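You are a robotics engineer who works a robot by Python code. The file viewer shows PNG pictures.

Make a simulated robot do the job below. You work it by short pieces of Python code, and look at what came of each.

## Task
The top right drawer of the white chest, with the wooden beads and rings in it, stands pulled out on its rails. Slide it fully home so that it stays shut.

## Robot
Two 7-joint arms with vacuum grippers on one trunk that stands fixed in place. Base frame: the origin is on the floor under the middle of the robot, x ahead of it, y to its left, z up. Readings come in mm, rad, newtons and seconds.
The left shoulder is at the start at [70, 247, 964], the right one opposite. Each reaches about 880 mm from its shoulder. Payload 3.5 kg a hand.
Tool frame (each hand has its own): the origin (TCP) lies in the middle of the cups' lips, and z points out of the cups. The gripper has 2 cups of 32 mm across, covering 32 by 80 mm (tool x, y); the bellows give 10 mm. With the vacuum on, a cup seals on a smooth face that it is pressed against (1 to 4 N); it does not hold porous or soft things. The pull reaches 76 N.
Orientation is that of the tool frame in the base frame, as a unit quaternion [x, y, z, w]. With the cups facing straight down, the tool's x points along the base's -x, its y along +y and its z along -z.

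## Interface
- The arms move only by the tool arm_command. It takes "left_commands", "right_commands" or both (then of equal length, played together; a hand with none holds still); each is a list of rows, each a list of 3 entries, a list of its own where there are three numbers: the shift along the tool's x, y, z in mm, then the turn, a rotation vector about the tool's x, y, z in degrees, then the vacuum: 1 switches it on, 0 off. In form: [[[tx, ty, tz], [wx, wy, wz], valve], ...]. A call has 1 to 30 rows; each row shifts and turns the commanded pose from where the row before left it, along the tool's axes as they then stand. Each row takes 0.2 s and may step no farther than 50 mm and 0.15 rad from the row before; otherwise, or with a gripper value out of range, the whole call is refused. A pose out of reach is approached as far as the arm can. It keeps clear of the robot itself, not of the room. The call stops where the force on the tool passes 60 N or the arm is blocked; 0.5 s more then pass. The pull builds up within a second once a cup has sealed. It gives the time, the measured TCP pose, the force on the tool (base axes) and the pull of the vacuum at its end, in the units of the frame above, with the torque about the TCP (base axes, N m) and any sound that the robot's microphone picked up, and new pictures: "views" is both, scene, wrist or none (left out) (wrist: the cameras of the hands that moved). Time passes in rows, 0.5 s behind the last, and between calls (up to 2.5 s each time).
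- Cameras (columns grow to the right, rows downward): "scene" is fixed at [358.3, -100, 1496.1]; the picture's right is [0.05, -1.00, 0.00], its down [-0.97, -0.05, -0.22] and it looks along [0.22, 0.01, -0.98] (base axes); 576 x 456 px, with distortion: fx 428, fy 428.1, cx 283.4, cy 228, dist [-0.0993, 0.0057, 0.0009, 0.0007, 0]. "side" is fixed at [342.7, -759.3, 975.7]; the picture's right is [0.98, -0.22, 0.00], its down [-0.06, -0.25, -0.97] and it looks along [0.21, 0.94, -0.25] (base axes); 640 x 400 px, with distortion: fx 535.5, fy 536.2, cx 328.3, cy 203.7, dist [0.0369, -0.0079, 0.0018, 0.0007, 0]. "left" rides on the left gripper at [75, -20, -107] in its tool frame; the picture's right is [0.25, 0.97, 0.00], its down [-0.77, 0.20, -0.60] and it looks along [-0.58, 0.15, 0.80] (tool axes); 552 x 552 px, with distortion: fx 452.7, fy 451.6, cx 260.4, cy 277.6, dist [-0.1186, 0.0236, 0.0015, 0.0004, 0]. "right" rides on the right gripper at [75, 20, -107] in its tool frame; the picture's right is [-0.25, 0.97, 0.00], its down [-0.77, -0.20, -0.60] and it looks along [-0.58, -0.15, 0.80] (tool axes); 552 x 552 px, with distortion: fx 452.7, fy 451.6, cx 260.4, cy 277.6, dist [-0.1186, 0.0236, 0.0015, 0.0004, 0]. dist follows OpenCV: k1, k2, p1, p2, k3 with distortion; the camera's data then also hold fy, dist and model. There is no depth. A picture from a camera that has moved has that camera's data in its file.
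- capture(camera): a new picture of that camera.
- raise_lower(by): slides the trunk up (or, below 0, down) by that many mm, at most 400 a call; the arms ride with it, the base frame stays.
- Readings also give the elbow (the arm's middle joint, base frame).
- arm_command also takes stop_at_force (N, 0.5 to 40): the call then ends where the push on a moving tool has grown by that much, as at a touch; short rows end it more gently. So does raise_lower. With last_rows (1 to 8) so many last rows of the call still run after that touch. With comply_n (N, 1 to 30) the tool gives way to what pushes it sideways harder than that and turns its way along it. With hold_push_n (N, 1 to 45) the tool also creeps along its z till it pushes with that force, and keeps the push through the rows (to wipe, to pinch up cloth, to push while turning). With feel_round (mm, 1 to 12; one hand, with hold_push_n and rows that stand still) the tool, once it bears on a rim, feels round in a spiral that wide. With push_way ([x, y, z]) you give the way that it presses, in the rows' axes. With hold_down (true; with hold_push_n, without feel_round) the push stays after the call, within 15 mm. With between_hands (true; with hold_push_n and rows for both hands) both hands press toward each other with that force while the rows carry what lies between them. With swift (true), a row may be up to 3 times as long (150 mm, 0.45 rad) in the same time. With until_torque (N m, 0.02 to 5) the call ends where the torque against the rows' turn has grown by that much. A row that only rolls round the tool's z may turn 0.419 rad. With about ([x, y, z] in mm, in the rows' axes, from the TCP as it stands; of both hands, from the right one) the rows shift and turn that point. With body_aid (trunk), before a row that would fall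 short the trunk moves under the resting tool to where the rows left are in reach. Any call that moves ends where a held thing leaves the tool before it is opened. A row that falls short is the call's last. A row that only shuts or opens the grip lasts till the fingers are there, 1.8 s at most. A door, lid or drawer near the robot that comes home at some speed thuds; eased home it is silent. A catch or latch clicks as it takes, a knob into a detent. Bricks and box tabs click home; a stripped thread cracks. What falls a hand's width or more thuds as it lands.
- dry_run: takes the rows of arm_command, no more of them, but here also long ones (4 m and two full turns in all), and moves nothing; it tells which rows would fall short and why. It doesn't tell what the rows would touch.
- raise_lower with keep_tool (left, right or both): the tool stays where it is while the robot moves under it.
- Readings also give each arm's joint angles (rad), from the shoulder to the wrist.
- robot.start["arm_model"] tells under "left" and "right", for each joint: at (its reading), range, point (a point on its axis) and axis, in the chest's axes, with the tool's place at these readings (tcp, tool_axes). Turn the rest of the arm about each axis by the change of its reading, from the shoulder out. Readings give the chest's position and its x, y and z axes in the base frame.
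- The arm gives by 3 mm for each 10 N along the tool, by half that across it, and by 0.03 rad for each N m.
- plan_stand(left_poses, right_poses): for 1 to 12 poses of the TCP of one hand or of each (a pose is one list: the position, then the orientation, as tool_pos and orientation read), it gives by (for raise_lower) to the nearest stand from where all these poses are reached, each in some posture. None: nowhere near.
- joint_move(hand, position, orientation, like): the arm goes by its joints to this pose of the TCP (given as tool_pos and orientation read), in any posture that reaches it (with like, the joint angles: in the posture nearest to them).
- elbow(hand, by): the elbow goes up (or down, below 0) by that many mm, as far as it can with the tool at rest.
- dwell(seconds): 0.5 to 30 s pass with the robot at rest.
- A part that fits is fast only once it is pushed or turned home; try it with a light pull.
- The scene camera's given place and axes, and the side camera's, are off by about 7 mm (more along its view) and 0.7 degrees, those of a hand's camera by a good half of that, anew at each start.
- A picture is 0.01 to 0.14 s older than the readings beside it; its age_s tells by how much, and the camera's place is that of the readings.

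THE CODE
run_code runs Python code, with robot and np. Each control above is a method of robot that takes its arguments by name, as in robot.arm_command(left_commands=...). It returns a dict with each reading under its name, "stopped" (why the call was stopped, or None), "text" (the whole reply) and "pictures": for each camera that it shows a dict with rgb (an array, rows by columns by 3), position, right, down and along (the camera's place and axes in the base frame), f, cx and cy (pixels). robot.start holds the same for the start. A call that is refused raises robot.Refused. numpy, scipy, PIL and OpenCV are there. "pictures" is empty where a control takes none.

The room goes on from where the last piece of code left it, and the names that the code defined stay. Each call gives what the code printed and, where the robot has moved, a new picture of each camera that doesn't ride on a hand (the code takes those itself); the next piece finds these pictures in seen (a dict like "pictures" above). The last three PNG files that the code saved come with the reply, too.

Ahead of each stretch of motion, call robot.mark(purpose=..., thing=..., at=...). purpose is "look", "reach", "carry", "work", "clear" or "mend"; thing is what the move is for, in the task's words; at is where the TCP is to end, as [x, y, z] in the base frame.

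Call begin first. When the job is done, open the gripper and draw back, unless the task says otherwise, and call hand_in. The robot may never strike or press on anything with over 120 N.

Request:
begin()

```text
The code runs in /workdir/runs/start0.
time: 0.0
left_tool_pos: [619.0, 146.9, 840.6]
left_orientation: [0.001, 1.0, 0.0, -0.001]
left_wrist_force: [-0.1, 0.5, 0.4]
left_wrist_torque: [0.0, 0.02, 0.0]
left_pull: 0.0
left_joint angles: [2.372, -0.068, 0.243, 1.428, 0.204, -0.939, 0.056]
left_elbow: [339.6, 212.1, 1197.6]
right_tool_pos: [560.8, -298.7, 860.0]
right_orientation: [0.001, 1.0, 0.0, -0.001]
right_wrist_force: [0.9, -0.4, -0.7]
right_wrist_torque: [0.0, 0.0, 0.01]
right_pull: 0.1
right_joint angles: [2.56, 0.195, 0.117, 1.702, 0.346, -0.84, -0.269]
right_elbow: [288.3, -313.1, 1241.4]
trunk travel left (down, up): [-460.0, 380.0]
chest position: [0.8, -0.0, 964.1]
chest axes: [[1.0, -0.0002, -0.0002], [0.0002, 1.0, 0.0001], [0.0002, -0.0001, 1.0]]
at 0 s; pictures: scene, side
```

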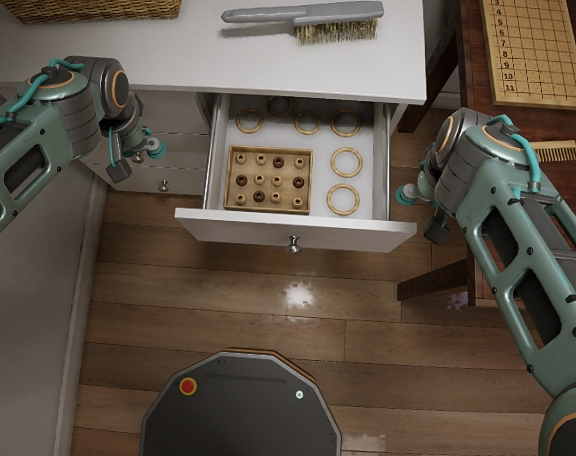

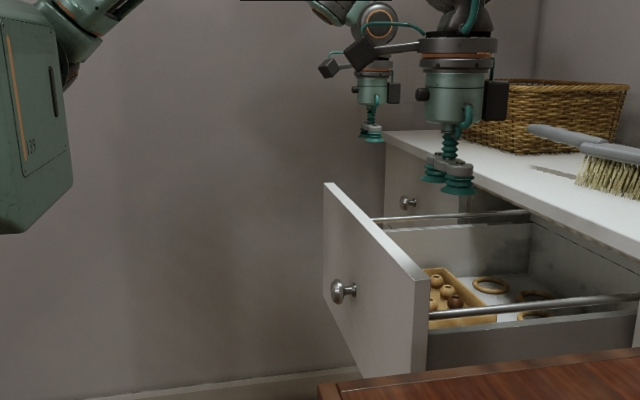

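```python
import numpy as np, cv2
from PIL import Image
print(robot.start.keys())
print(robot.start['arm_model'])
P={}
for c in ['scene','side','left','right']:
    r=robot.capture(camera=c)
    p=r['pictures'][c]
    P[c]=p
    print(c,{k:v for k,v in p.items() if k!='rgb'})
def save(img,name,s=2,box=None):
    if box: img=img[box[1]:box[3],box[0]:box[2]]
    Image.fromarray(cv2.resize(np.ascontiguousarray(img),None,fx=s,fy=s,interpolation=cv2.INTER_CUBIC)).save(name)
save(P['scene']['rgb'],'scene.png',4,(140,60,460,290))
save(P['side']['rgb'],'side.png',4,(300,110,640,400))
Image.fromarray(np.hstack([P['left']['rgb'],P['right']['rgb']])).save('wr.png')
```

```text
dict_keys(['stopped', 'text', 'time', 'left_tool_pos', 'left_orientation', 'left_wrist_force', 'left_wrist_torque', 'left_pull', 'left_joint angles', 'left_elbow', 'right_tool_pos', 'right_orientation', 'right_wrist_force', 'right_wrist_torque', 'right_pull', 'right_joint angles', 'right_elbow', 'trunk travel left (down, up)', 'chest position', 'chest axes', 'pictures', 'arm_model'])
{'left': {'at': [2.37155, -0.06807, 0.2419, 1.42768, 0.20351, -0.93899, 0.0562], 'range': [[-1.15192, 2.96706], [-0.40143, 2.56563], [-2.56563, 2.56563], [0.03491, 2.51327], [-1.46608, 1.46608], [-2.00713, 2.00713], [-3.00197, 3.00197]], 'point': [[69.8, 174.3, 0.1], [69.8, 246.8, 0.1], [144.2, 239.5, 76.8], [339.2, 215.0, 234.6], [556.7, 150.9, 111.6], [619.3, 147.4, 65.8], [619.3, 147.4, 10.8]], 'axis': [[0.0, -1.0, 0.0001], [-0.718, 0.0, 0.696], [-0.6944, 0.0681, -0.7164], [0.218, 0.9686, -0.1193], [0.5895, -0.0333, 0.8071], [-0.0564, -0.9984, 0.0], [-0.0002, 0.0, 1.0]], 'slides': [False, False, False, False, False, False, False], 'tcp': [619.3, 147.4, -124.2], 'tool_axes': [[-1.0, 0.0002, -0.0002], [0.0002, 1.0, 0.0], [0.0002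, 0.0, -1.0]]}, 'right': {'at': [2.55987, 0.19618, 0.11764, 1.70117, 0.34505, -0.83898, -0.26948], 'range': [[-1.15192, 2.96706], [-0.40143, 2.56563], [-2.56563, 2.56563], [0.03491, 2.51327], [-1.46608, 1.46608], [-2.00713, 2.00713], [-3.00197, 3.00197]], 'point': [[69.8, -174.1, 0.1], [69.8, -246.6, 0.1], [127.6, -267.5, 87.9], [288.5, -312.7, 276.5], [504.4, -282.5, 138.7], [560.1, -297.9, 86.8], [560.2, -297.9, 31.8]], 'axis': [[0.0, -1.0, 0.0001], [0.8356, 0.0, -0.5494], [0.5388, -0.1949, 0.8196], [0.0083, 0.9741, 0.2262], [-0.6438, 0.1783, -0.7441], [-0.2666, -0.9638, -0.0002], [0.0003, 0.0002, -1.0]], 'slides': [False, False, False, False, False, False, False], 'tcp': [560.2, -297.9, -103.2], 'tool_axes': [[-1.0, 0.0003, -0.0003], [0.0003, 1.0, 0.0002], [0.0003, 0.0002, -1.0]]}}
scene {'position': array([ 358.3, -100. , 1496.1]), 'right': array([ 0.0523, -0.9986,  0.    ]), 'down': array([-0.975 , -0.051 , -0.2165]), 'along': array([ 0.2162,  0.0113, -0.9763]), 'f': 428.0, 'cx': 283.4, 'cy': 228.0, 'fy': 428.1, 'dist': array([-0.0993,  0.0057,  0.0009,  0.0007,  0.    ]), 'model': 'radial', 'age_s': 0.082}
side {'position': array([ 342.7, -759.3,  975.7]), 'right': array([ 0.976 , -0.2176,  0.    ]), 'down': array([-0.0554, -0.2486, -0.967 ]), 'along': array([ 0.2104,  0.9438, -0.2547]), 'f': 535.5, 'cx': 328.3, 'cy': 203.7, 'fy': 536.2, 'dist': array([ 0.0369, -0.0079,  0.0018,  0.0007,  0.    ]), 'model': 'radial', 'age_s': 0.09}
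left {'position': array([542.9, 128.1, 947.2]), 'right': array([-0.2531,  0.9675,  0.0012]), 'down': array([0.771 , 0.201 , 0.6043]), 'along': array([ 0.5844,  0.1539, -0.7967]), 'f': 452.7, 'cx': 260.4, 'cy': 277.6, 'fy': 451.6, 'dist': array([-0.1186,  0.0236,  0.0015,  0.0004,  0.    ]), 'model': 'radial', 'age_s': 0.085}
right {'position': array([ 486.2, -279.2,  967.9]), 'right': array([ 2.540e-01,  9.672e-01, -7.000e-04]), 'down': array([ 0.7695, -0.2017,  0.606 ]), 'along': array([ 0.5859, -0.1545, -0.7955]), 'f': 452.7, 'cx': 260.4, 'cy': 277.6, 'fy': 451.6, 'dist': array([-0.1186,  0.0236,  0.0015,  0.0004,  0.    ]), 'model': 'radial', 'age_s': 0.088}
at 0 s; pictures: scene.png, side.png, wr.png
```

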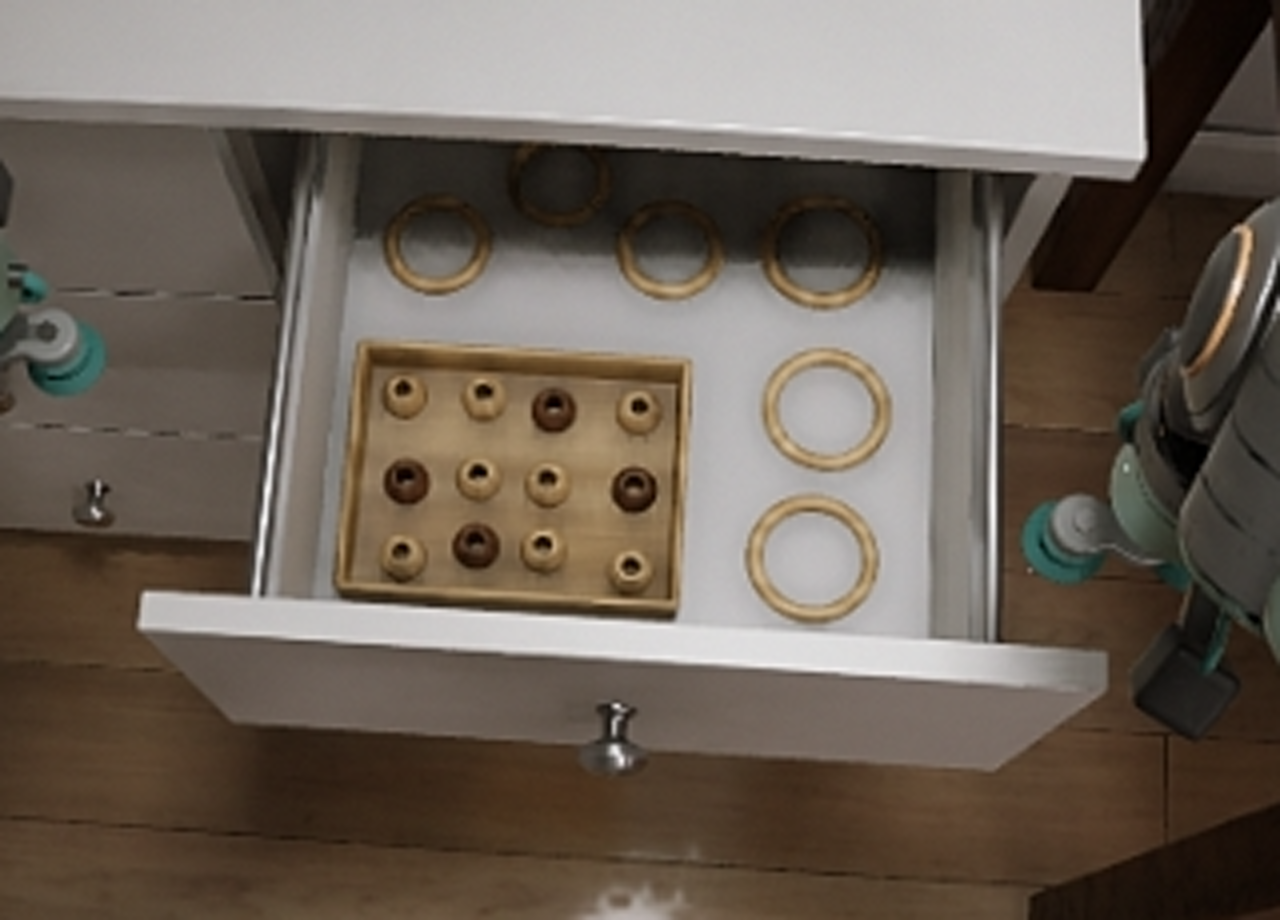

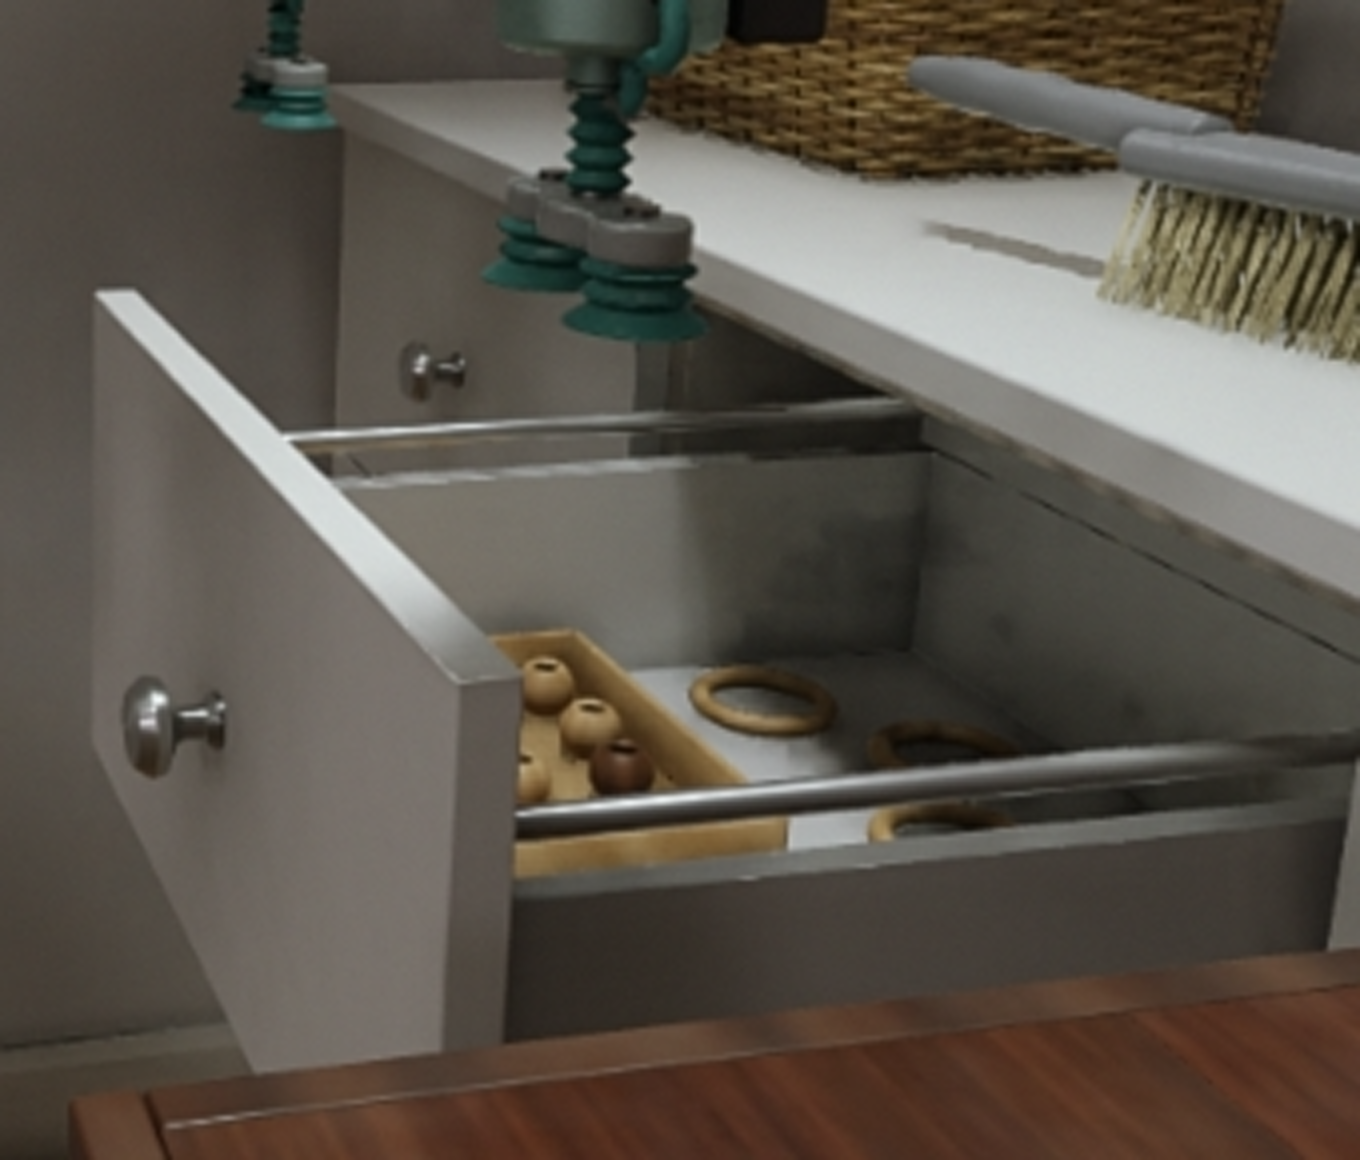

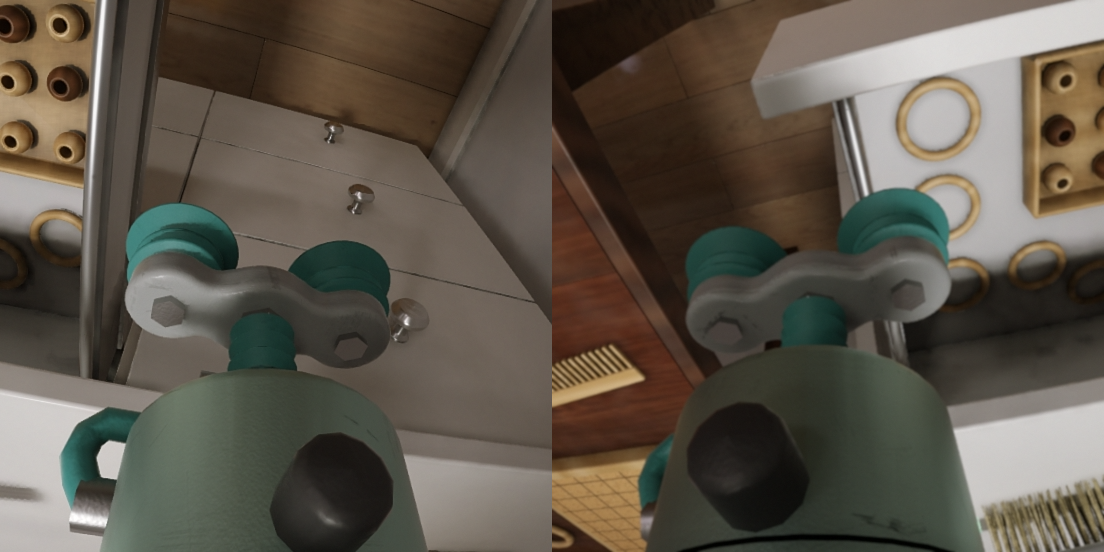

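```python
def ray(p,u,v):
    K=np.array([[p['f'],0,p['cx']],[0,p['fy'],p['cy']],[0,0,1]])
    x,y=cv2.undistortPointsIter(np.array([[[u,v]]],float),K,np.array(p['dist']),None,None,(3,100,1e-9))[0,0]
    d=p['right']*x+p['down']*y+p['along']
    return np.array(p['position']),d/np.linalg.norm(d)
def tri(*rs):
    A=0;b=0
    for o,d in rs:
        M=np.eye(3)-np.outer(d,d);A=A+M;b=b+M@o
    X=np.linalg.solve(A,b)
    return X.round(1),[round(np.linalg.norm(np.cross(X-o,d)),1) for o,d in rs]
def proj(p,X):
    X=np.array(X,float).reshape(-1,3)-p['position']
    C=np.stack([X@p['right'],X@p['down'],X@p['along']],1)
    K=np.array([[p['f'],0,p['cx']],[0,p['fy'],p['cy']],[0,0,1]])
    return cv2.projectPoints(C,np.zeros(3),np.zeros(3),K,np.array(p['dist']))[0][:,0]
def onz(r,z):
    o,d=r;return (o+d*(z-o[2])/d[2]).round(1)
sc=lambda u,v: ray(P['scene'],140+(u+.5)/4-.5,60+(v+.5)/4-.5)
si=lambda u,v: ray(P['side'],300+(u+.5)/4-.5,110+(v+.5)/4-.5)
for n,a,b in [('TOL',(138,630),(96,292)),('TIL',(143,592),(135,290)),('TOR',(1106,692),(459,684)),('TIR',(1106,655),(520,679)),('BOL',(236,722),(93,742)),('knob',(614,757),(148,726)),('knobbase',(616,712),(217,720)),('ring',(438,245),(762,700)),('rcup',(1064,543),(537,275))]:
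    print(n,tri(sc(*a),si(*b)))
print('TOR',tri(sc(1106,692),si(459,684),ray(P['right'],752-552,79)))
print('TIR',tri(sc(1106,655),si(520,679),ray(P['right'],762-552,118)))
for z in [790,800,810,820]:
    print(z,[onz(sc(*a),z) for a in [(0,98),(600,127),(1145,160),(1140,0)]])
```

```text
TOL (array([526. ,  98.4, 781.2]), [np.float64(0.1), np.float64(0.1)])
TIL (array([542.8,  98.1, 781.4]), [np.float64(0.2), np.float64(0.2)])
TOR (array([ 521.8, -321.5,  778.6]), [np.float64(0.8), np.float64(0.8)])
TIR (array([ 537.7, -321.5,  778.6]), [np.float64(0.1), np.float64(0.1)])
BOL (array([523.8,  94.6, 579.6]), [np.float64(0.6), np.float64(0.6)])
knob (array([ 498.7, -111.5,  679.1]), [np.float64(0.2), np.float64(0.2)])
knobbase (array([ 521.8, -111.5,  678.9]), [np.float64(0.7), np.float64(0.7)])
ring (array([793.2,   0.9, 615.1]), [np.float64(2.6), np.float64(2.6)])
rcup (array([ 557.8, -278.2,  866. ]), [np.float64(1.6), np.float64(1.6)])
TOR (array([ 522.5, -318.1,  777.4]), [np.float64(3.6), np.float64(1.4), np.float64(3.9)])
TIR (array([ 538.5, -318.6,  777.6]), [np.float64(3.2), np.float64(0.6), np.float64(3.4)])
790 [array([776.7, 192. , 790. ]), array([772.4, -89.8, 790. ]), array([ 771.6, -342.4,  790. ]), array([ 857.7, -343.7,  790. ])]
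800 [array([770.7, 187.9, 800. ]), array([766.6, -89.9, 800. ]), array([ 765.8, -338.9,  800. ]), array([ 850.6, -340.2,  800. ])]
810 [array([764.8, 183.7, 810. ]), array([760.7, -90. , 810. ]), array([ 759.9, -335.5,  810. ]), array([ 843.5, -336.8,  810. ])]
820 [array([758.9, 179.6, 820. ]), array([754.8, -90.2, 820. ]), array([ 754.1, -332.1,  820. ]), array([ 836.5, -333.3,  820. ])]
at 0 s; pictures: none, as the robot has not moved
```

```python
from scipy.spatial.transform import Rotation as R, Slerp
print('left top knob',tri(si(416,372),ray(P['left'],409,316)))
print('left top knob base',tri(si(457,369),ray(P['left'],400,336)))
print('left bottom knob',tri(sc(94,513),ray(P['left'],334,127)))
print('table corner',tri(ray(P['scene'],474,308),ray(P['side'],318,385)))
print('left drawer inner edge top',tri(sc(212,130),si(636,345)))
def rows_from(pos,q,poses,valve=0):
    rows=[];p=np.array(pos,float);r=R.from_quat(q)
    for P2,R2 in poses:
        rows.append([r.inv().apply(np.array(P2)-p).tolist(),np.degrees((r.inv()*R2).as_rotvec()).tolist(),valve])
        p=np.array(P2,float);r=R2
    return rows
s=robot.start
p0=np.array(s['right_tool_pos']);q0=s['right_orientation']
Rp=R.from_matrix(np.array([[0,0,-1],[0,1,0],[1,0,0]],float).T)
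print(Rp.as_quat())
B=np.array([p0,[465,-270,865],[435,-185,730],[503,-185,730]],float)
N=16
sl=Slerp([0,1],R.concatenate([R.from_quat(q0),Rp]))
w=np.array([.35,.7]+[1]*(N-5)+[.85,.6,.3]);T=np.cumsum(w)/w.sum();T[-1]=1
poses=[]
for t in T:
    X=(1-t)**3*B[0]+3*(1-t)**2*t*B[1]+3*(1-t)*t*t*B[2]+t**3*B[3]
    poses.append((X,sl(min(1,t/0.93))))
    print(X.round(0),round(90*min(1,t/.93)))
rows=rows_from(p0,q0,poses)
print(robot.dry_run(right_commands=rows)['text'])
print(robot.dry_run(right_commands=rows+[[[0,0,28],[0,0,0],0]]*10)['text'])
```

```text
left top knob (array([746.6, 304.5, 681. ]), [np.float64(0.9), np.float64(0.9)])
left top knob base (array([771. , 308.2, 679.9]), [np.float64(1.7), np.float64(1.7)])
left bottom knob (array([769.1, 322.6, 150.1]), [np.float64(2.9), np.float64(2.9)])
table corner (array([ 402.9, -431. ,  755.4]), [np.float64(5.5), np.float64(5.5)])
left drawer inner edge top (array([781. , 102.5, 746.1]), [np.float64(6.5), np.float64(6.5)])
[0.         0.70710678 0.         0.70710678]
[ 554. -296.  860.] 2
[ 540. -291.  859.] 7
[ 523. -283.  854.] 14
[ 507. -273.  846.] 21
[ 494. -262.  835.] 28
[ 484. -251.  823.] 35
[ 475. -240.  809.] 42
[ 470. -229.  795.] 49
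[ 467. -219.  780.] 56
[ 466. -209.  767.] 63
[ 469. -201.  754.] 70
[ 474. -194.  744.] 77
[ 482. -189.  736.] 85
[ 491. -186.  732.] 90
[ 499. -185.  730.] 90
[ 503. -185.  730.] 90
right hand would fall short: row 8, 9, 10, 11, 12, 13, 14 (row 8: joint 4 at its end (1 is at the shoulder); short by 15.0 mm and 0.105 rad; another posture of the arm reaches the last pose; with body_aid the robot looks for a place from which the rows are in reach)
right hand would fall short: row 8, 9, 10, 11, 12, 13, 14 (row 8: joint 4 at its end (1 is at the shoulder); short by 15.0 mm and 0.105 rad; another posture of the arm reaches the last pose; with body_aid the robot looks for a place from which the rows are in reach)
at 0 s; pictures: scene, side
```

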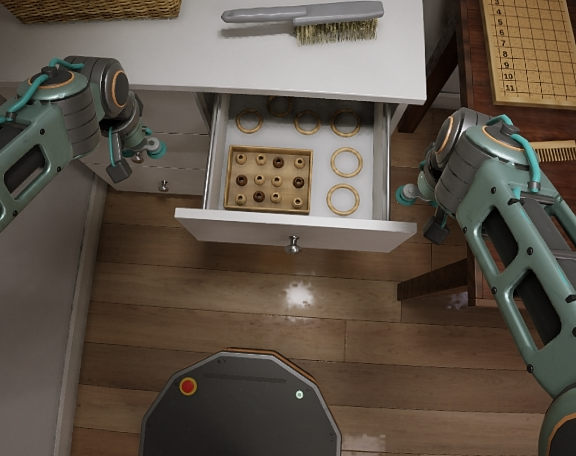

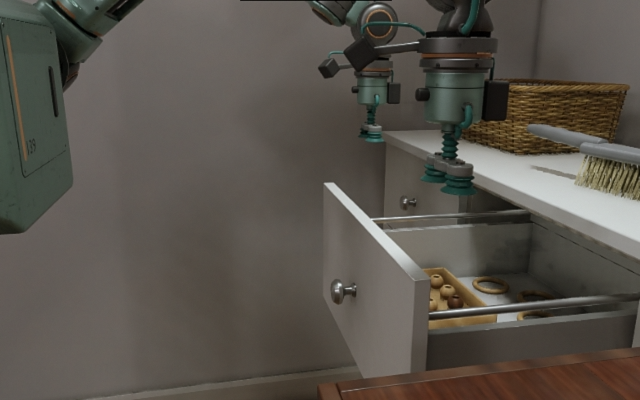

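```python
def mk(B,pw,N=18,tend=0.97):
    w=np.array([.4,.75]+[1]*(N-5)+[.85,.6,.3]);T=np.cumsum(w)/w.sum();T[-1]=1
    poses=[]
    for t in T:
        X=(1-t)**3*B[0]+3*(1-t)**2*t*B[1]+3*(1-t)*t*t*B[2]+t**3*B[3]
        poses.append((X,sl(min(1,t/tend)**pw)))
    return poses
sh=np.array([70,-247,964])
for zf,pw in [(685,1.15),(685,1.25),(670,1.2)]:
    B=np.array([p0,[450,-265,862],[462,-190,zf+10],[505,-190,zf]],float)
    poses=mk(B,pw,tend=1)
    rows=rows_from(p0,q0,poses)
    print(zf,pw,max(np.linalg.norm(r[1]) for r in rows),max(np.linalg.norm(r[0]) for r in rows))
    print([(X.round().astype(int).tolist(),int(np.linalg.norm(X-r.apply([0,0,190])-sh))) for X,r in poses])
    d=robot.dry_run(right_commands=rows+[[[0,0,28],[0,0,0],0]]*10)
    print(d['text'])
print(d)
```

```text
685 1.15 6.370067755780581 18.86829762365753
[([553, -296, 860], 488), ([539, -291, 858], 464), ([522, -283, 852], 431), ([509, -275, 844], 399), ([498, -266, 833], 368), ([489, -257, 820], 341), ([482, -248, 805], 316), ([477, -239, 790], 297), ([475, -230, 774], 283), ([474, -222, 758], 276), ([475, -214, 742], 276), ([477, -207, 727], 283), ([481, -201, 714], 297), ([486, -196, 703], 315), ([492, -193, 694], 336), ([498, -191, 688], 355), ([503, -190, 686], 368), ([505, -190, 685], 375)]
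right hand would fall short: row 12, 13, 14, 15, 16, 17 (row 12: the arm would meet the robot's body; short by 13.0 mm and 0.087 rad; another posture of the arm reaches the last pose; with body_aid the robot looks for a place from which the rows are in reach)
685 1.25 6.819051151871967 18.868297623657536
[([553, -296, 860], 490), ([539, -291, 858], 467), ([522, -283, 852], 436), ([509, -275, 844], 406), ([498, -266, 833], 376), ([489, -257, 820], 349), ([482, -248, 805], 324), ([477, -239, 790], 304), ([475, -230, 774], 289), ([474, -222, 758], 280), ([475, -214, 742], 278), ([477, -207, 727], 284), ([481, -201, 714], 296), ([486, -196, 703], 313), ([492, -193, 694], 334), ([498, -191, 688], 354), ([503, -190, 686], 368), ([505, -190, 685], 375)]
right hand would fall short: row 12, 13, 14, 15, 16, 17 (row 12: joint 4 at its end (1 is at the shoulder); short by 7.0 mm and 0.052 rad; another posture of the arm reaches the last pose; with body_aid the robot looks for a place from which the rows are in reach)
670 1.2 6.596462174544968 19.71298574510622
[([553, -296, 860], 489), ([539, -291, 858], 465), ([522, -283, 852], 433), ([509, -275, 842], 402), ([498, -266, 830], 372), ([489, -257, 816], 345), ([482, -248, 800], 320), ([477, -239, 783], 301), ([475, -230, 766], 287), ([474, -222, 748], 280), ([475, -214, 731], 281), ([477, -207, 716], 289), ([481, -201, 701], 304), ([486, -196, 689], 323), ([492, -193, 679], 345), ([498, -191, 673], 365), ([503, -190, 671], 379), ([505, -190, 670], 386)]
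right hand would fall short: row 12, 13, 14, 15, 16, 17 (row 12: the arm would meet the robot's body; short by 12.0 mm and 0.07 rad; another posture of the arm reaches the last pose; with body_aid the robot looks for a place from which the rows are in reach)
{'stopped': None, 'text': "right hand would fall short: row 12, 13, 14, 15, 16, 17 (row 12: the arm would meet the robot's body; short by 12.0 mm and 0.07 rad; another posture of the arm reaches the last pose; with body_aid the robot looks for a place from which the rows are in reach)", 'right hand would fall short': "row 12, 13, 14, 15, 16, 17 (row 12: the arm would meet the robot's body; short by 12.0 mm and 0.07 rad; another posture of the arm reaches the last pose; with body_aid the robot looks for a place from which the rows are in reach)", 'pictures': {}}
at 0 s; pictures: scene, side
```

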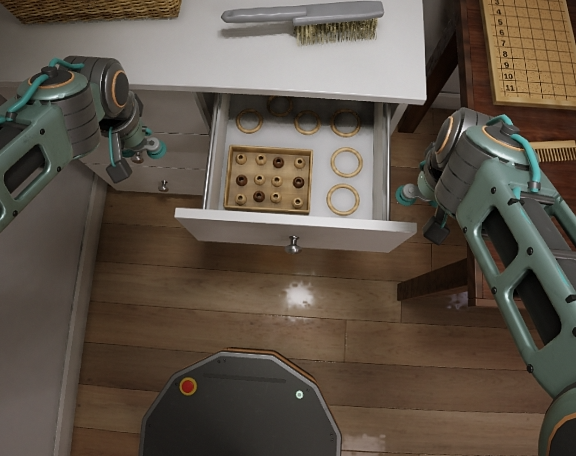

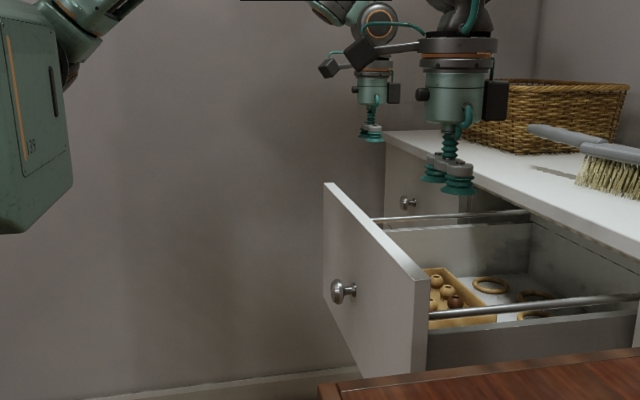

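```python
from scipy.optimize import least_squares
def fk(hand,q,chest=np.array([0.8,0,964.1])):
    m=s['arm_model'][hand]
    Rr=R.identity();t=np.zeros(3);pts=[]
    for i in range(7):
        a=np.array(m['axis'][i]);a=a/np.linalg.norm(a);p=np.array(m['point'][i])
        pts.append(Rr.apply(p)+t+chest)
        Ri=R.from_rotvec(a*(q[i]-m['at'][i]))
        t=Rr.apply(p-Ri.apply(p))+t;Rr=Rr*Ri
    return Rr.apply(m['tcp'])+t+chest,Rr*R.from_matrix(np.array(m['tool_axes']).T),np.array(pts)
def ik(hand,X,Rt,q0,chest=np.array([0.8,0,964.1])):
    rg=np.array(s['arm_model'][hand]['range'])
    def f(q):
        p,r,_=fk(hand,q,chest)
        return np.r_[(p-X)/200,(r*Rt.inv()).as_rotvec(),0.003*(q-q0)]
    o=least_squares(f,np.clip(q0,rg[:,0]+1e-3,rg[:,1]-1e-3),bounds=(rg[:,0],rg[:,1]),max_nfev=60)
    return o.x,np.linalg.norm(o.fun[:6])
q=np.array(s['right_joint angles'])
for X,r in poses:
    q,e=ik('right',X,r,q);pts=fk('right',q)[2]
    print(X.round(),q.round(2),round(e,3),pts[3].round(),pts[5].round())
for yf in [-230,-265]:
  for zf,pw in [(685,1.3),(640,1.3),(720,1.5)]:
    B=np.array([p0,[450,-285,862],[475,yf,zf+10],[508,yf,zf]],float)
    ps=mk(B,pw,tend=1)
    rw=rows_from(p0,q0,ps)
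    print(yf,zf,pw,robot.dry_run(right_commands=rw+[[[0,0,28],[0,0,0],0]]*10)['text'])
print(robot.plan_stand(right_poses=[[505,-190,690,0,.7071,0,.7071],[780,-190,690,0,.7071,0,.7071]]))
```

```text
[ 553. -296.  860.] [ 2.58  0.2   0.12  1.75  0.34 -0.8  -0.26] 0.0 [ 282. -316. 1245.] [ 549. -296. 1050.]
[ 539. -291.  858.] [ 2.63  0.22  0.13  1.85  0.34 -0.7  -0.23] 0.0 [ 268. -321. 1254.] [ 526. -291. 1047.]
[ 522. -283.  852.] [ 2.68  0.24  0.15  1.97  0.33 -0.56 -0.19] 0.0 [ 253. -327. 1262.] [ 496. -283. 1040.]
[ 509. -275.  842.] [ 2.71  0.25  0.16  2.08  0.32 -0.4  -0.15] 0.0 [ 243. -331. 1267.] [ 467. -275. 1028.]
[ 498. -266.  830.] [ 2.72  0.26  0.17  2.19  0.31 -0.23 -0.11] 0.0 [ 240. -332. 1269.] [ 439. -266. 1011.]
[ 489. -257.  816.] [ 2.71  0.25  0.18  2.28  0.3  -0.03 -0.07] 0.0 [ 244. -330. 1267.] [ 414. -257.  991.]
[ 482. -248.  800.] [ 2.67  0.24  0.2   2.36  0.3   0.17 -0.03] 0.0 [ 256. -324. 1261.] [ 391. -248.  967.]
[ 477. -239.  783.] [2.6  0.2  0.21 2.43 0.3  0.4  0.03] 0.0 [ 276. -313. 1250.] [ 370. -239.  940.]
[ 475. -230.  766.] [2.51 0.15 0.23 2.47 0.32 0.63 0.1 ] 0.0 [ 303. -293. 1233.] [ 352. -230.  911.]
[ 474. -222.  748.] [2.41 0.05 0.23 2.49 0.36 0.86 0.23] 0.0 [ 332. -259. 1209.] [ 337. -222.  880.]
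[ 475. -214.  731.] [ 2.29 -0.17  0.19  2.49  0.47  1.07  0.55] 0.0 [ 355. -181. 1173.] [ 324. -214.  847.]
[ 477. -207.  716.] [ 1.96 -0.4   0.21  2.47  1.47  1.16  1.66] 0.002 [ 384. -101. 1061.] [ 315. -207.  815.]
[ 481. -201.  701.] [ 1.93 -0.4   0.21  2.39  1.47  1.15  1.63] 0.097 [ 387. -101. 1049.] [ 325. -199.  797.]
[ 486. -196.  689.] [ 1.89 -0.4   0.2   2.32  1.47  1.14  1.61] 0.189 [ 390. -101. 1036.] [ 336. -194.  781.]
[ 492. -193.  679.] [ 1.85 -0.4   0.18  2.24  1.47  1.14  1.59] 0.278 [ 393. -102. 1024.] [ 348. -190.  765.]
[ 498. -191.  673.] [ 1.82 -0.4   0.15  2.18  1.47  1.15  1.58] 0.351 [ 395. -103. 1014.] [ 359. -188.  754.]
[ 503. -190.  671.] [ 1.8  -0.4   0.14  2.13  1.47  1.15  1.58] 0.401 [ 396. -103. 1008.] [ 367. -188.  746.]
[ 505. -190.  670.] [ 1.79 -0.4   0.13  2.11  1.47  1.16  1.58] 0.426 [ 397. -103. 1005.] [ 371. -188.  743.]
-230 685 1.3 right hand would fall short: row 13, 14, 15, 16, 17 (row 13: the arm can't take that pose from this posture; short by 12.0 mm and 0.087 rad; another posture of the arm reaches the last pose; with body_aid the robot looks for a place from which the rows are in reach)
-230 640 1.3 every row is in reach
-230 720 1.5 right hand would fall short: row 14, 15, 16, 17 (row 14: joint 4 at its end (1 is at the shoulder); short by 10.0 mm and 0.14 rad; another posture of the arm reaches the last pose; with body_aid the robot looks for a place from which the rows are in reach)
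-265 685 1.3 right hand would fall short: row 13, 14, 15, 16, 17 (row 13: the arm can't take that pose from this posture; short by 11.0 mm and 0.087 rad; another posture of the arm reaches the last pose; with body_aid the robot looks for a place from which the rows are in reach)
-265 640 1.3 right hand would fall short: row 12, 13, 14, 15, 16 (row 12: the arm can't take that pose from this posture; short by 5.0 mm and 0.035 rad; another posture of the arm reaches the last pose; with body_aid the robot looks for a place from which the rows are in reach)
-265 720 1.5 right hand would fall short: row 14, 15, 16, 17 (row 14: joint 4 at its end (1 is at the shoulder); short by 9.0 mm and 0.122 rad; another posture of the arm reaches the last pose; with body_aid the robot looks for a place from which the rows are in reach)
{'stopped': None, 'text': 'by: -100.0', 'by': -100.0, 'pictures': {}}
at 0 s; pictures: scene, side
```

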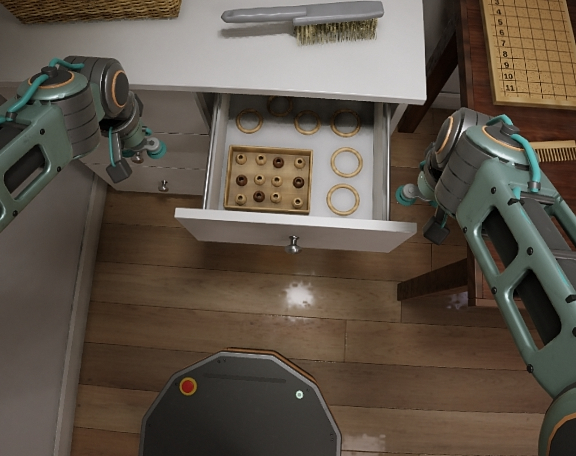

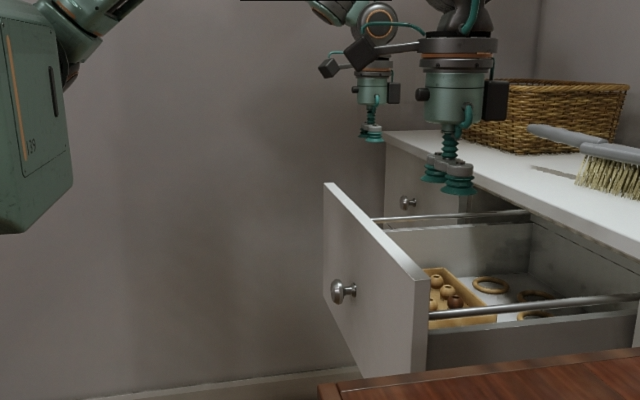

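```python
rng=np.random.default_rng(0)
for hand,X in [('right',[508,-190,680]),('right',[508,-111,735]),('right',[508,-230,640]),('left',[508,-30,680])]:
    rg=np.array(s['arm_model'][hand]['range'])
    sols=[]
    for k in range(25):
        q,e=ik(hand,np.array(X),Rp,rng.uniform(rg[:,0],rg[:,1]))
        if e<2e-3: sols.append(q)
    sols.sort(key=lambda q:-fk(hand,q)[2][3][2])
    print(hand,X)
    for q in sols: print('  ',q.round(2),fk(hand,q)[2][3].round())
```

```text
right [508, -190, 680]
   [ 1.72  0.07  0.24  2.16  0.08  2.   -0.18] [ 428. -264.  988.]
   [ 1.67  0.21  0.41  2.16  0.37  2.01 -0.09] [ 424. -310.  970.]
   [ 1.67  0.21  0.41  2.16  0.38  2.01 -0.09] [ 423. -310.  970.]
   [ 1.67  0.21  0.41  2.16  0.38  2.01 -0.09] [ 423. -310.  970.]
   [ 0.49  0.67  1.6   2.1  -1.47  0.5  -2.97] [ 211. -445.  701.]
   [ 0.49  0.67  1.6   2.1  -1.47  0.5  -2.97] [ 211. -445.  701.]
   [ 0.49  0.67  1.6   2.1  -1.47  0.5  -2.97] [ 211. -445.  701.]
   [ 0.49  0.67  1.6   2.1  -1.47  0.5  -2.97] [ 211. -445.  701.]
   [ 0.48  0.67  1.61  2.1  -1.46  0.5  -2.97] [ 210. -445.  700.]
   [ 0.43  0.67  1.67  2.1  -1.41  0.48 -2.98] [ 199. -444.  694.]
   [ 0.31  0.65  1.84  2.11 -1.29  0.45 -3.  ] [ 171. -439.  679.]
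   [ 0.31  0.65  1.84  2.11 -1.29  0.45 -3.  ] [ 171. -439.  679.]
   [ 0.31  0.65  1.84  2.11 -1.29  0.45 -3.  ] [ 171. -439.  679.]
right [508, -111, 735]
   [ 1.87 -0.17  0.21  2.21 -0.56  2.01 -0.67] [ 415. -179. 1039.]
   [ 1.87 -0.17  0.21  2.21 -0.55  2.01 -0.67] [ 415. -179. 1039.]
   [ 1.87 -0.17  0.21  2.21 -0.55  2.01 -0.67] [ 415. -179. 1039.]
   [ 1.79  0.08  0.48  2.22 -0.08  1.99 -0.55] [ 425. -260. 1015.]
   [ 1.63  0.29  0.78  2.22  0.4   2.   -0.44] [ 420. -328.  962.]
   [ 1.56  0.35  0.89  2.21  0.56  2.01 -0.4 ] [ 415. -345.  940.]
   [ 1.56  0.35  0.89  2.21  0.56  2.01 -0.4 ] [ 414. -345.  940.]
   [ 0.41  0.39  1.81  2.17 -1.47  0.53  2.91] [ 212. -353.  652.]
   [ 0.37  0.38  1.85  2.17 -1.42  0.52  2.91] [ 203. -350.  647.]
   [-0.11  0.04  2.49  2.21 -0.72  0.39  2.78] [  56. -242.  606.]
right [508, -230, 640]
   [ 1.63 -0.07 -0.04  2.06 -0.16  2.   -0.11] [ 428. -223.  956.]
   [ 1.63 -0.12 -0.1   2.06 -0.28  2.01 -0.15] [ 427. -206.  954.]
   [ 1.63 -0.12 -0.1   2.06 -0.28  2.01 -0.15] [ 427. -206.  954.]
   [1.61 0.13 0.2  2.06 0.28 2.01 0.05] [ 427. -286.  949.]
   [1.61 0.13 0.2  2.06 0.28 2.01 0.05] [ 427. -287.  949.]
   [1.61 0.13 0.2  2.06 0.28 2.01 0.05] [ 427. -287.  949.]
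   [1.61 0.13 0.2  2.06 0.29 2.01 0.05] [ 427. -287.  949.]
   [ 0.54  0.76  1.47  1.98 -1.47  0.46 -2.74] [ 211. -472.  723.]
   [ 0.27  0.75  1.84  2.   -1.23  0.37 -2.79] [ 154. -467.  694.]
   [ 0.25  0.74  1.87  2.01 -1.21  0.36 -2.8 ] [ 150. -466.  692.]
   [ 0.24  0.74  1.89  2.01 -1.2   0.36 -2.8 ] [ 147. -465.  690.]
left [508, -30, 680]
   [ 1.58 -0.27  0.49  1.82 -0.61  2.01 -1.06] [411. 138. 941.]
   [ 1.55 -0.19  0.6   1.84 -0.35  1.99 -0.94] [418. 163. 930.]
   [ 1.5  -0.12  0.71  1.84 -0.13  1.98 -0.83] [420. 183. 917.]
   [ 1.48 -0.1   0.75  1.84 -0.03  1.98 -0.79] [421. 190. 911.]
   [ 1.48 -0.09  0.76  1.84 -0.01  1.98 -0.78] [421. 192. 909.]
   [ 1.48 -0.09  0.77  1.84 -0.    1.98 -0.77] [421. 192. 909.]
   [ 1.4  -0.03  0.9   1.84  0.29  1.98 -0.64] [419. 211. 886.]
   [-0.25 -0.4   2.53  1.83 -0.49 -0.01  2.6 ] [ 15.  91. 646.]
   [-0.21 -0.35  2.48  1.82 -0.57  0.01  2.64] [ 25. 106. 638.]
at 0 s; pictures: none, as the robot has not moved
```

```python
qs=np.array(s['right_joint angles']);rg=np.array(s['arm_model']['right']['range'])
def design(Xf,pf,pw,N=18):
    Rf=R.from_euler('y',180-pf,degrees=True)
    qf,e=ik('right',np.array(Xf),Rf,np.array([1.72,.07,.24,2.16,.08,1.85,-.18]))
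    B=np.array([p0,[450,-270,864],[468,Xf[1],Xf[2]+10],Xf],float)
    w=np.array([.4,.75]+[1]*(N-5)+[.85,.6,.3]);T=np.cumsum(w)/w.sum();T[-1]=1
    q=qs.copy();out=[];Q=[]
    for t in T:
        X=(1-t)**3*B[0]+3*(1-t)**2*t*B[1]+3*(1-t)*t*t*B[2]+t**3*B[3]
        a=np.radians(pf*t**pw);ql=qs+(qf-qs)*t
        def f(q):
            p,r,_=fk('right',q);z=r.apply([0,0,1])
            return np.r_[(p-X)/100,np.arctan2(z[0],-z[2])-a,0.05*(q-ql)[[1,2,4,6]]]
        q=least_squares(f,q,bounds=(rg[:,0],rg[:,1])).x
        out.append((X,fk('right',q)[1]));Q.append(q)
    out[-1]=(np.array(Xf,float),Rf)
    return out,Q
res={}
for Xf,pf,pw in [([505,-195,680],82,1.3),([505,-195,670],84,1.4),([505,-200,660],85,1.4)]:
    ps,Q=design(Xf,pf,pw)
    push=[(np.array(Xf)+[28*i,0,0],R.from_euler('y',180-min(90,pf+2*i),degrees=True)) for i in range(1,11)]
    rw=rows_from(p0,q0,ps+push)
    print(Xf,pf,pw,max(np.linalg.norm(r[1]) for r in rw),robot.dry_run(right_commands=rw)['text'])
    res[pf]=ps
    for (X,r),q in zip(ps,Q): print('  ',X.round(),r.apply([0,0,1]).round(2),r.apply([0,1,0]).round(2),q.round(2))
```

```text
[505, -195, 680] 82 1.3 6.781095862346754 every row is in reach
   [ 553. -296.  860.] [ 0.01 -0.01 -1.  ] [-0.01  1.   -0.01] [ 2.58  0.19  0.12  1.75  0.34 -0.81 -0.27]
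   [ 539. -292.  858.] [ 0.05 -0.02 -1.  ] [-0.04  1.   -0.02] [ 2.62  0.19  0.12  1.83  0.33 -0.73 -0.26]
   [ 523. -285.  853.] [ 0.11 -0.03 -0.99] [-0.07  1.   -0.04] [ 2.67  0.19  0.12  1.94  0.32 -0.61 -0.26]
   [ 509. -277.  844.] [ 0.17 -0.04 -0.98] [-0.11  0.99 -0.06] [ 2.7   0.18  0.13  2.05  0.3  -0.47 -0.26]
   [ 498. -269.  833.] [ 0.25 -0.05 -0.97] [-0.14  0.99 -0.08] [ 2.72  0.18  0.14  2.14  0.28 -0.32 -0.25]
   [ 490. -260.  819.] [ 0.32 -0.04 -0.95] [-0.17  0.98 -0.1 ] [ 2.71  0.17  0.14  2.23  0.27 -0.16 -0.25]
   [ 484. -252.  805.] [ 0.4  -0.03 -0.91] [-0.19  0.97 -0.11] [ 2.69  0.17  0.15  2.31  0.25  0.03 -0.25]
   [ 479. -243.  789.] [ 0.49 -0.   -0.87] [-0.21  0.97 -0.12] [ 2.64  0.16  0.16  2.37  0.23  0.22 -0.24]
   [ 477. -234.  772.] [ 0.56  0.02 -0.82] [-0.22  0.97 -0.12] [ 2.58  0.16  0.17  2.42  0.21  0.43 -0.24]
   [ 477. -226.  755.] [ 0.64  0.05 -0.77] [-0.21  0.97 -0.12] [ 2.49  0.15  0.17  2.46  0.2   0.65 -0.24]
   [ 478. -219.  739.] [ 0.71  0.07 -0.7 ] [-0.2   0.97 -0.11] [ 2.38  0.15  0.18  2.47  0.18  0.87 -0.23]
   [ 480. -212.  724.] [ 0.78  0.08 -0.62] [-0.18  0.98 -0.1 ] [ 2.26  0.15  0.19  2.46  0.16  1.08 -0.23]
   [ 483. -206.  710.] [ 0.84  0.08 -0.53] [-0.15  0.99 -0.08] [ 2.15  0.15  0.2   2.44  0.14  1.28 -0.22]
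   [ 488. -201.  698.] [ 0.9   0.08 -0.44] [-0.11  0.99 -0.06] [ 2.04  0.14  0.21  2.4   0.12  1.46 -0.22]
   [ 494. -198.  689.] [ 0.94  0.06 -0.33] [-0.07  1.   -0.04] [ 1.94  0.13  0.23  2.35  0.1   1.62 -0.22]
   [ 499. -196.  683.] [ 0.97  0.03 -0.24] [-0.04  1.   -0.02] [ 1.86  0.13  0.24  2.29  0.08  1.74 -0.21]
   [ 503. -195.  681.] [ 0.98  0.01 -0.17] [-0.01  1.   -0.01] [ 1.81  0.12  0.25  2.25  0.07  1.82 -0.21]
   [ 505. -195.  680.] [ 0.99  0.   -0.14] [0. 1. 0.] [ 1.79  0.12  0.25  2.23  0.07  1.86 -0.21]
[505, -195, 670] 84 1.4 7.292157251103526 every row is in reach
   [ 553. -296.  860.] [ 0.01 -0.01 -1.  ] [-0.01  1.   -0.01] [ 2.58  0.19  0.12  1.74  0.34 -0.81 -0.27]
   [ 539. -292.  858.] [ 0.04 -0.02 -1.  ] [-0.03  1.   -0.02] [ 2.62  0.19  0.12  1.83  0.33 -0.74 -0.26]
   [ 523. -285.  852.] [ 0.09 -0.03 -1.  ] [-0.07  1.   -0.04] [ 2.66  0.18  0.12  1.93  0.32 -0.63 -0.26]
   [ 509. -277.  843.] [ 0.15 -0.04 -0.99] [-0.1   0.99 -0.06] [ 2.69  0.18  0.13  2.03  0.3  -0.5  -0.25]
   [ 498. -269.  831.] [ 0.22 -0.05 -0.97] [-0.14  0.99 -0.08] [ 2.71  0.17  0.13  2.13  0.28 -0.35 -0.25]
   [ 490. -260.  817.] [ 0.3  -0.04 -0.95] [-0.16  0.98 -0.1 ] [ 2.7   0.16  0.14  2.22  0.27 -0.19 -0.24]
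   [ 484. -252.  801.] [ 0.38 -0.03 -0.93] [-0.19  0.98 -0.11] [ 2.68  0.16  0.15  2.29  0.25 -0.01 -0.24]
   [ 479. -243.  784.] [ 0.46 -0.01 -0.89] [-0.2   0.97 -0.12] [ 2.63  0.15  0.16  2.36  0.23  0.19 -0.23]
   [ 477. -234.  767.] [ 0.54  0.01 -0.84] [-0.21  0.97 -0.12] [ 2.56  0.15  0.16  2.41  0.21  0.41 -0.23]
   [ 477. -226.  749.] [ 0.63  0.04 -0.78] [-0.21  0.97 -0.12] [ 2.47  0.14  0.17  2.44  0.2   0.63 -0.22]
   [ 478. -219.  732.] [ 0.7   0.06 -0.71] [-0.2   0.97 -0.11] [ 2.36  0.14  0.18  2.46  0.18  0.86 -0.22]
   [ 480. -212.  716.] [ 0.78  0.08 -0.63] [-0.17  0.98 -0.1 ] [ 2.24  0.13  0.18  2.45  0.16  1.08 -0.21]
   [ 483. -206.  701.] [ 0.84  0.08 -0.53] [-0.14  0.99 -0.08] [ 2.12  0.13  0.19  2.43  0.14  1.29 -0.2 ]
   [ 488. -201.  689.] [ 0.9   0.07 -0.43] [-0.11  0.99 -0.06] [ 2.01  0.12  0.2   2.38  0.12  1.48 -0.2 ]
   [ 494. -198.  679.] [ 0.95  0.05 -0.32] [-0.07  1.   -0.04] [ 1.9   0.11  0.22  2.32  0.1   1.65 -0.19]
   [ 499. -196.  673.] [ 0.98  0.03 -0.22] [-0.04  1.   -0.02] [ 1.82  0.1   0.23  2.26  0.09  1.78 -0.19]
   [ 503. -195.  671.] [ 0.99  0.01 -0.14] [-0.01  1.   -0.01] [ 1.77  0.1   0.23  2.22  0.08  1.86 -0.19]
   [ 505. -195.  670.] [ 0.99  0.   -0.1 ] [0. 1. 0.] [ 1.74  0.09  0.24  2.19  0.07  1.9  -0.18]
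[505, -200, 660] 85 1.4 7.3274692188967805 every row is in reach
   [ 553. -296.  860.] [ 0.01 -0.01 -1.  ] [-0.01  1.   -0.01] [ 2.58  0.19  0.12  1.74  0.34 -0.81 -0.27]
   [ 539. -292.  858.] [ 0.04 -0.02 -1.  ] [-0.03  1.   -0.02] [ 2.62  0.19  0.12  1.83  0.33 -0.74 -0.26]
   [ 523. -285.  852.] [ 0.09 -0.04 -1.  ] [-0.06  1.   -0.04] [ 2.66  0.18  0.12  1.93  0.32 -0.63 -0.25]
   [ 509. -278.  842.] [ 0.15 -0.05 -0.99] [-0.1   0.99 -0.06] [ 2.69  0.17  0.12  2.04  0.3  -0.5  -0.25]
   [ 498. -270.  829.] [ 0.22 -0.05 -0.97] [-0.13  0.99 -0.08] [ 2.7   0.17  0.13  2.13  0.28 -0.35 -0.24]
   [ 490. -262.  815.] [ 0.3  -0.05 -0.95] [-0.15  0.98 -0.1 ] [ 2.7   0.16  0.14  2.22  0.26 -0.18 -0.23]
   [ 484. -253.  798.] [ 0.38 -0.04 -0.92] [-0.18  0.98 -0.11] [ 2.67  0.15  0.15  2.3   0.25  0.01 -0.22]
   [ 479. -245.  780.] [ 0.47 -0.02 -0.88] [-0.19  0.97 -0.12] [ 2.62  0.14  0.15  2.36  0.23  0.21 -0.22]
   [ 477. -237.  762.] [ 0.55  0.   -0.84] [-0.2   0.97 -0.12] [ 2.55  0.14  0.16  2.41  0.21  0.43 -0.21]
   [ 477. -229.  743.] [ 0.63  0.03 -0.77] [-0.19  0.97 -0.12] [ 2.45  0.13  0.16  2.44  0.2   0.66 -0.2 ]
   [ 478. -222.  725.] [ 0.71  0.05 -0.7 ] [-0.18  0.98 -0.11] [ 2.34  0.12  0.17  2.45  0.18  0.9  -0.19]
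   [ 480. -216.  708.] [ 0.78  0.06 -0.62] [-0.16  0.98 -0.1 ] [ 2.21  0.12  0.17  2.44  0.16  1.12 -0.19]
   [ 483. -210.  693.] [ 0.85  0.07 -0.52] [-0.13  0.99 -0.08] [ 2.09  0.11  0.18  2.41  0.15  1.33 -0.18]
   [ 488. -206.  680.] [ 0.91  0.06 -0.42] [-0.1   0.99 -0.06] [ 1.97  0.1   0.19  2.36  0.13  1.51 -0.17]
   [ 494. -202.  669.] [ 0.95  0.05 -0.31] [-0.06  1.   -0.04] [ 1.86  0.1   0.2   2.3   0.11  1.68 -0.16]
   [ 499. -201.  663.] [ 0.98  0.03 -0.2 ] [-0.03  1.   -0.02] [ 1.78  0.09  0.21  2.23  0.1   1.8  -0.16]
   [ 503. -200.  661.] [ 0.99  0.01 -0.13] [-0.01  1.   -0.01] [ 1.74  0.08  0.21  2.19  0.08  1.88 -0.15]
   [ 505. -200.  660.] [ 1.    0.   -0.09] [0. 1. 0.] [ 1.71  0.08  0.21  2.16  0.08  1.92 -0.15]
at 0 s; pictures: scene, side
```

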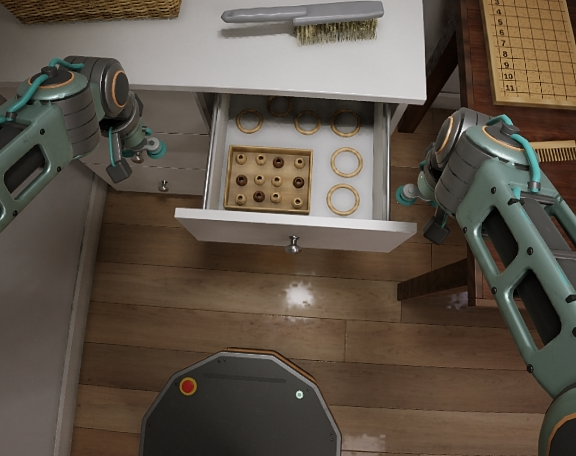

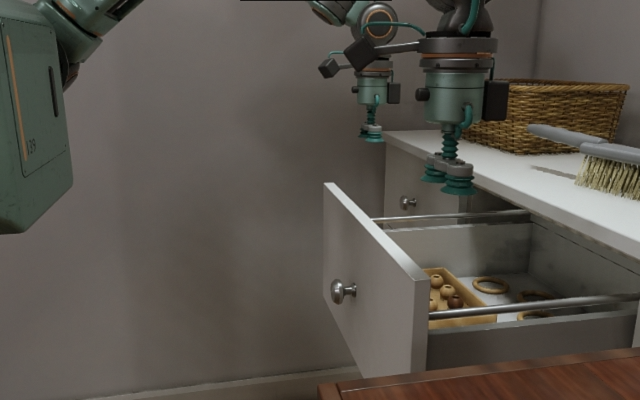

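```python
ps=res[84]
robot.mark(purpose='reach',thing='top right drawer of the white chest',at=[505,-195,670])
r=robot.arm_command(right_commands=rows_from(p0,q0,ps),views='wrist')
print(r['text'])
save(r['pictures']['right']['rgb'],'wr.png',1.5)
```

```text
time: 4.0
left_tool_pos: [619.2, 146.6, 840.4]
left_orientation: [0.001, 1.0, 0.0, -0.001]
left_wrist_force: [0.4, -0.6, -0.1]
left_wrist_torque: [-0.05, 0.02, 0.01]
left_pull: 0.0
left_joint angles: [2.37, -0.068, 0.243, 1.428, 0.204, -0.937, 0.056]
left_elbow: [342.5, 214.7, 1199.4]
right_tool_pos: [504.9, -194.8, 669.7]
right_orientation: [0.0, 0.744, -0.002, 0.669]
right_wrist_force: [-0.8, -0.8, -0.4]
right_wrist_torque: [-0.02, -0.02, -0.01]
right_pull: 0.1
right_joint angles: [1.676, 0.265, 0.452, 2.185, 0.428, 1.908, -0.098]
right_elbow: [420.7, -325.6, 971.7]
right joints allow a turn about the tool's z of: [2.443, -2.443]
trunk travel left (down, up): [-460.0, 380.0]
chest position: [0.1, -0.2, 965.2]
chest axes: [[1.0, -0.0001, -0.0003], [0.0001, 1.0, 0.0004], [0.0003, -0.0004, 1.0]]
at 4 s; pictures: scene, side, wr.png
```

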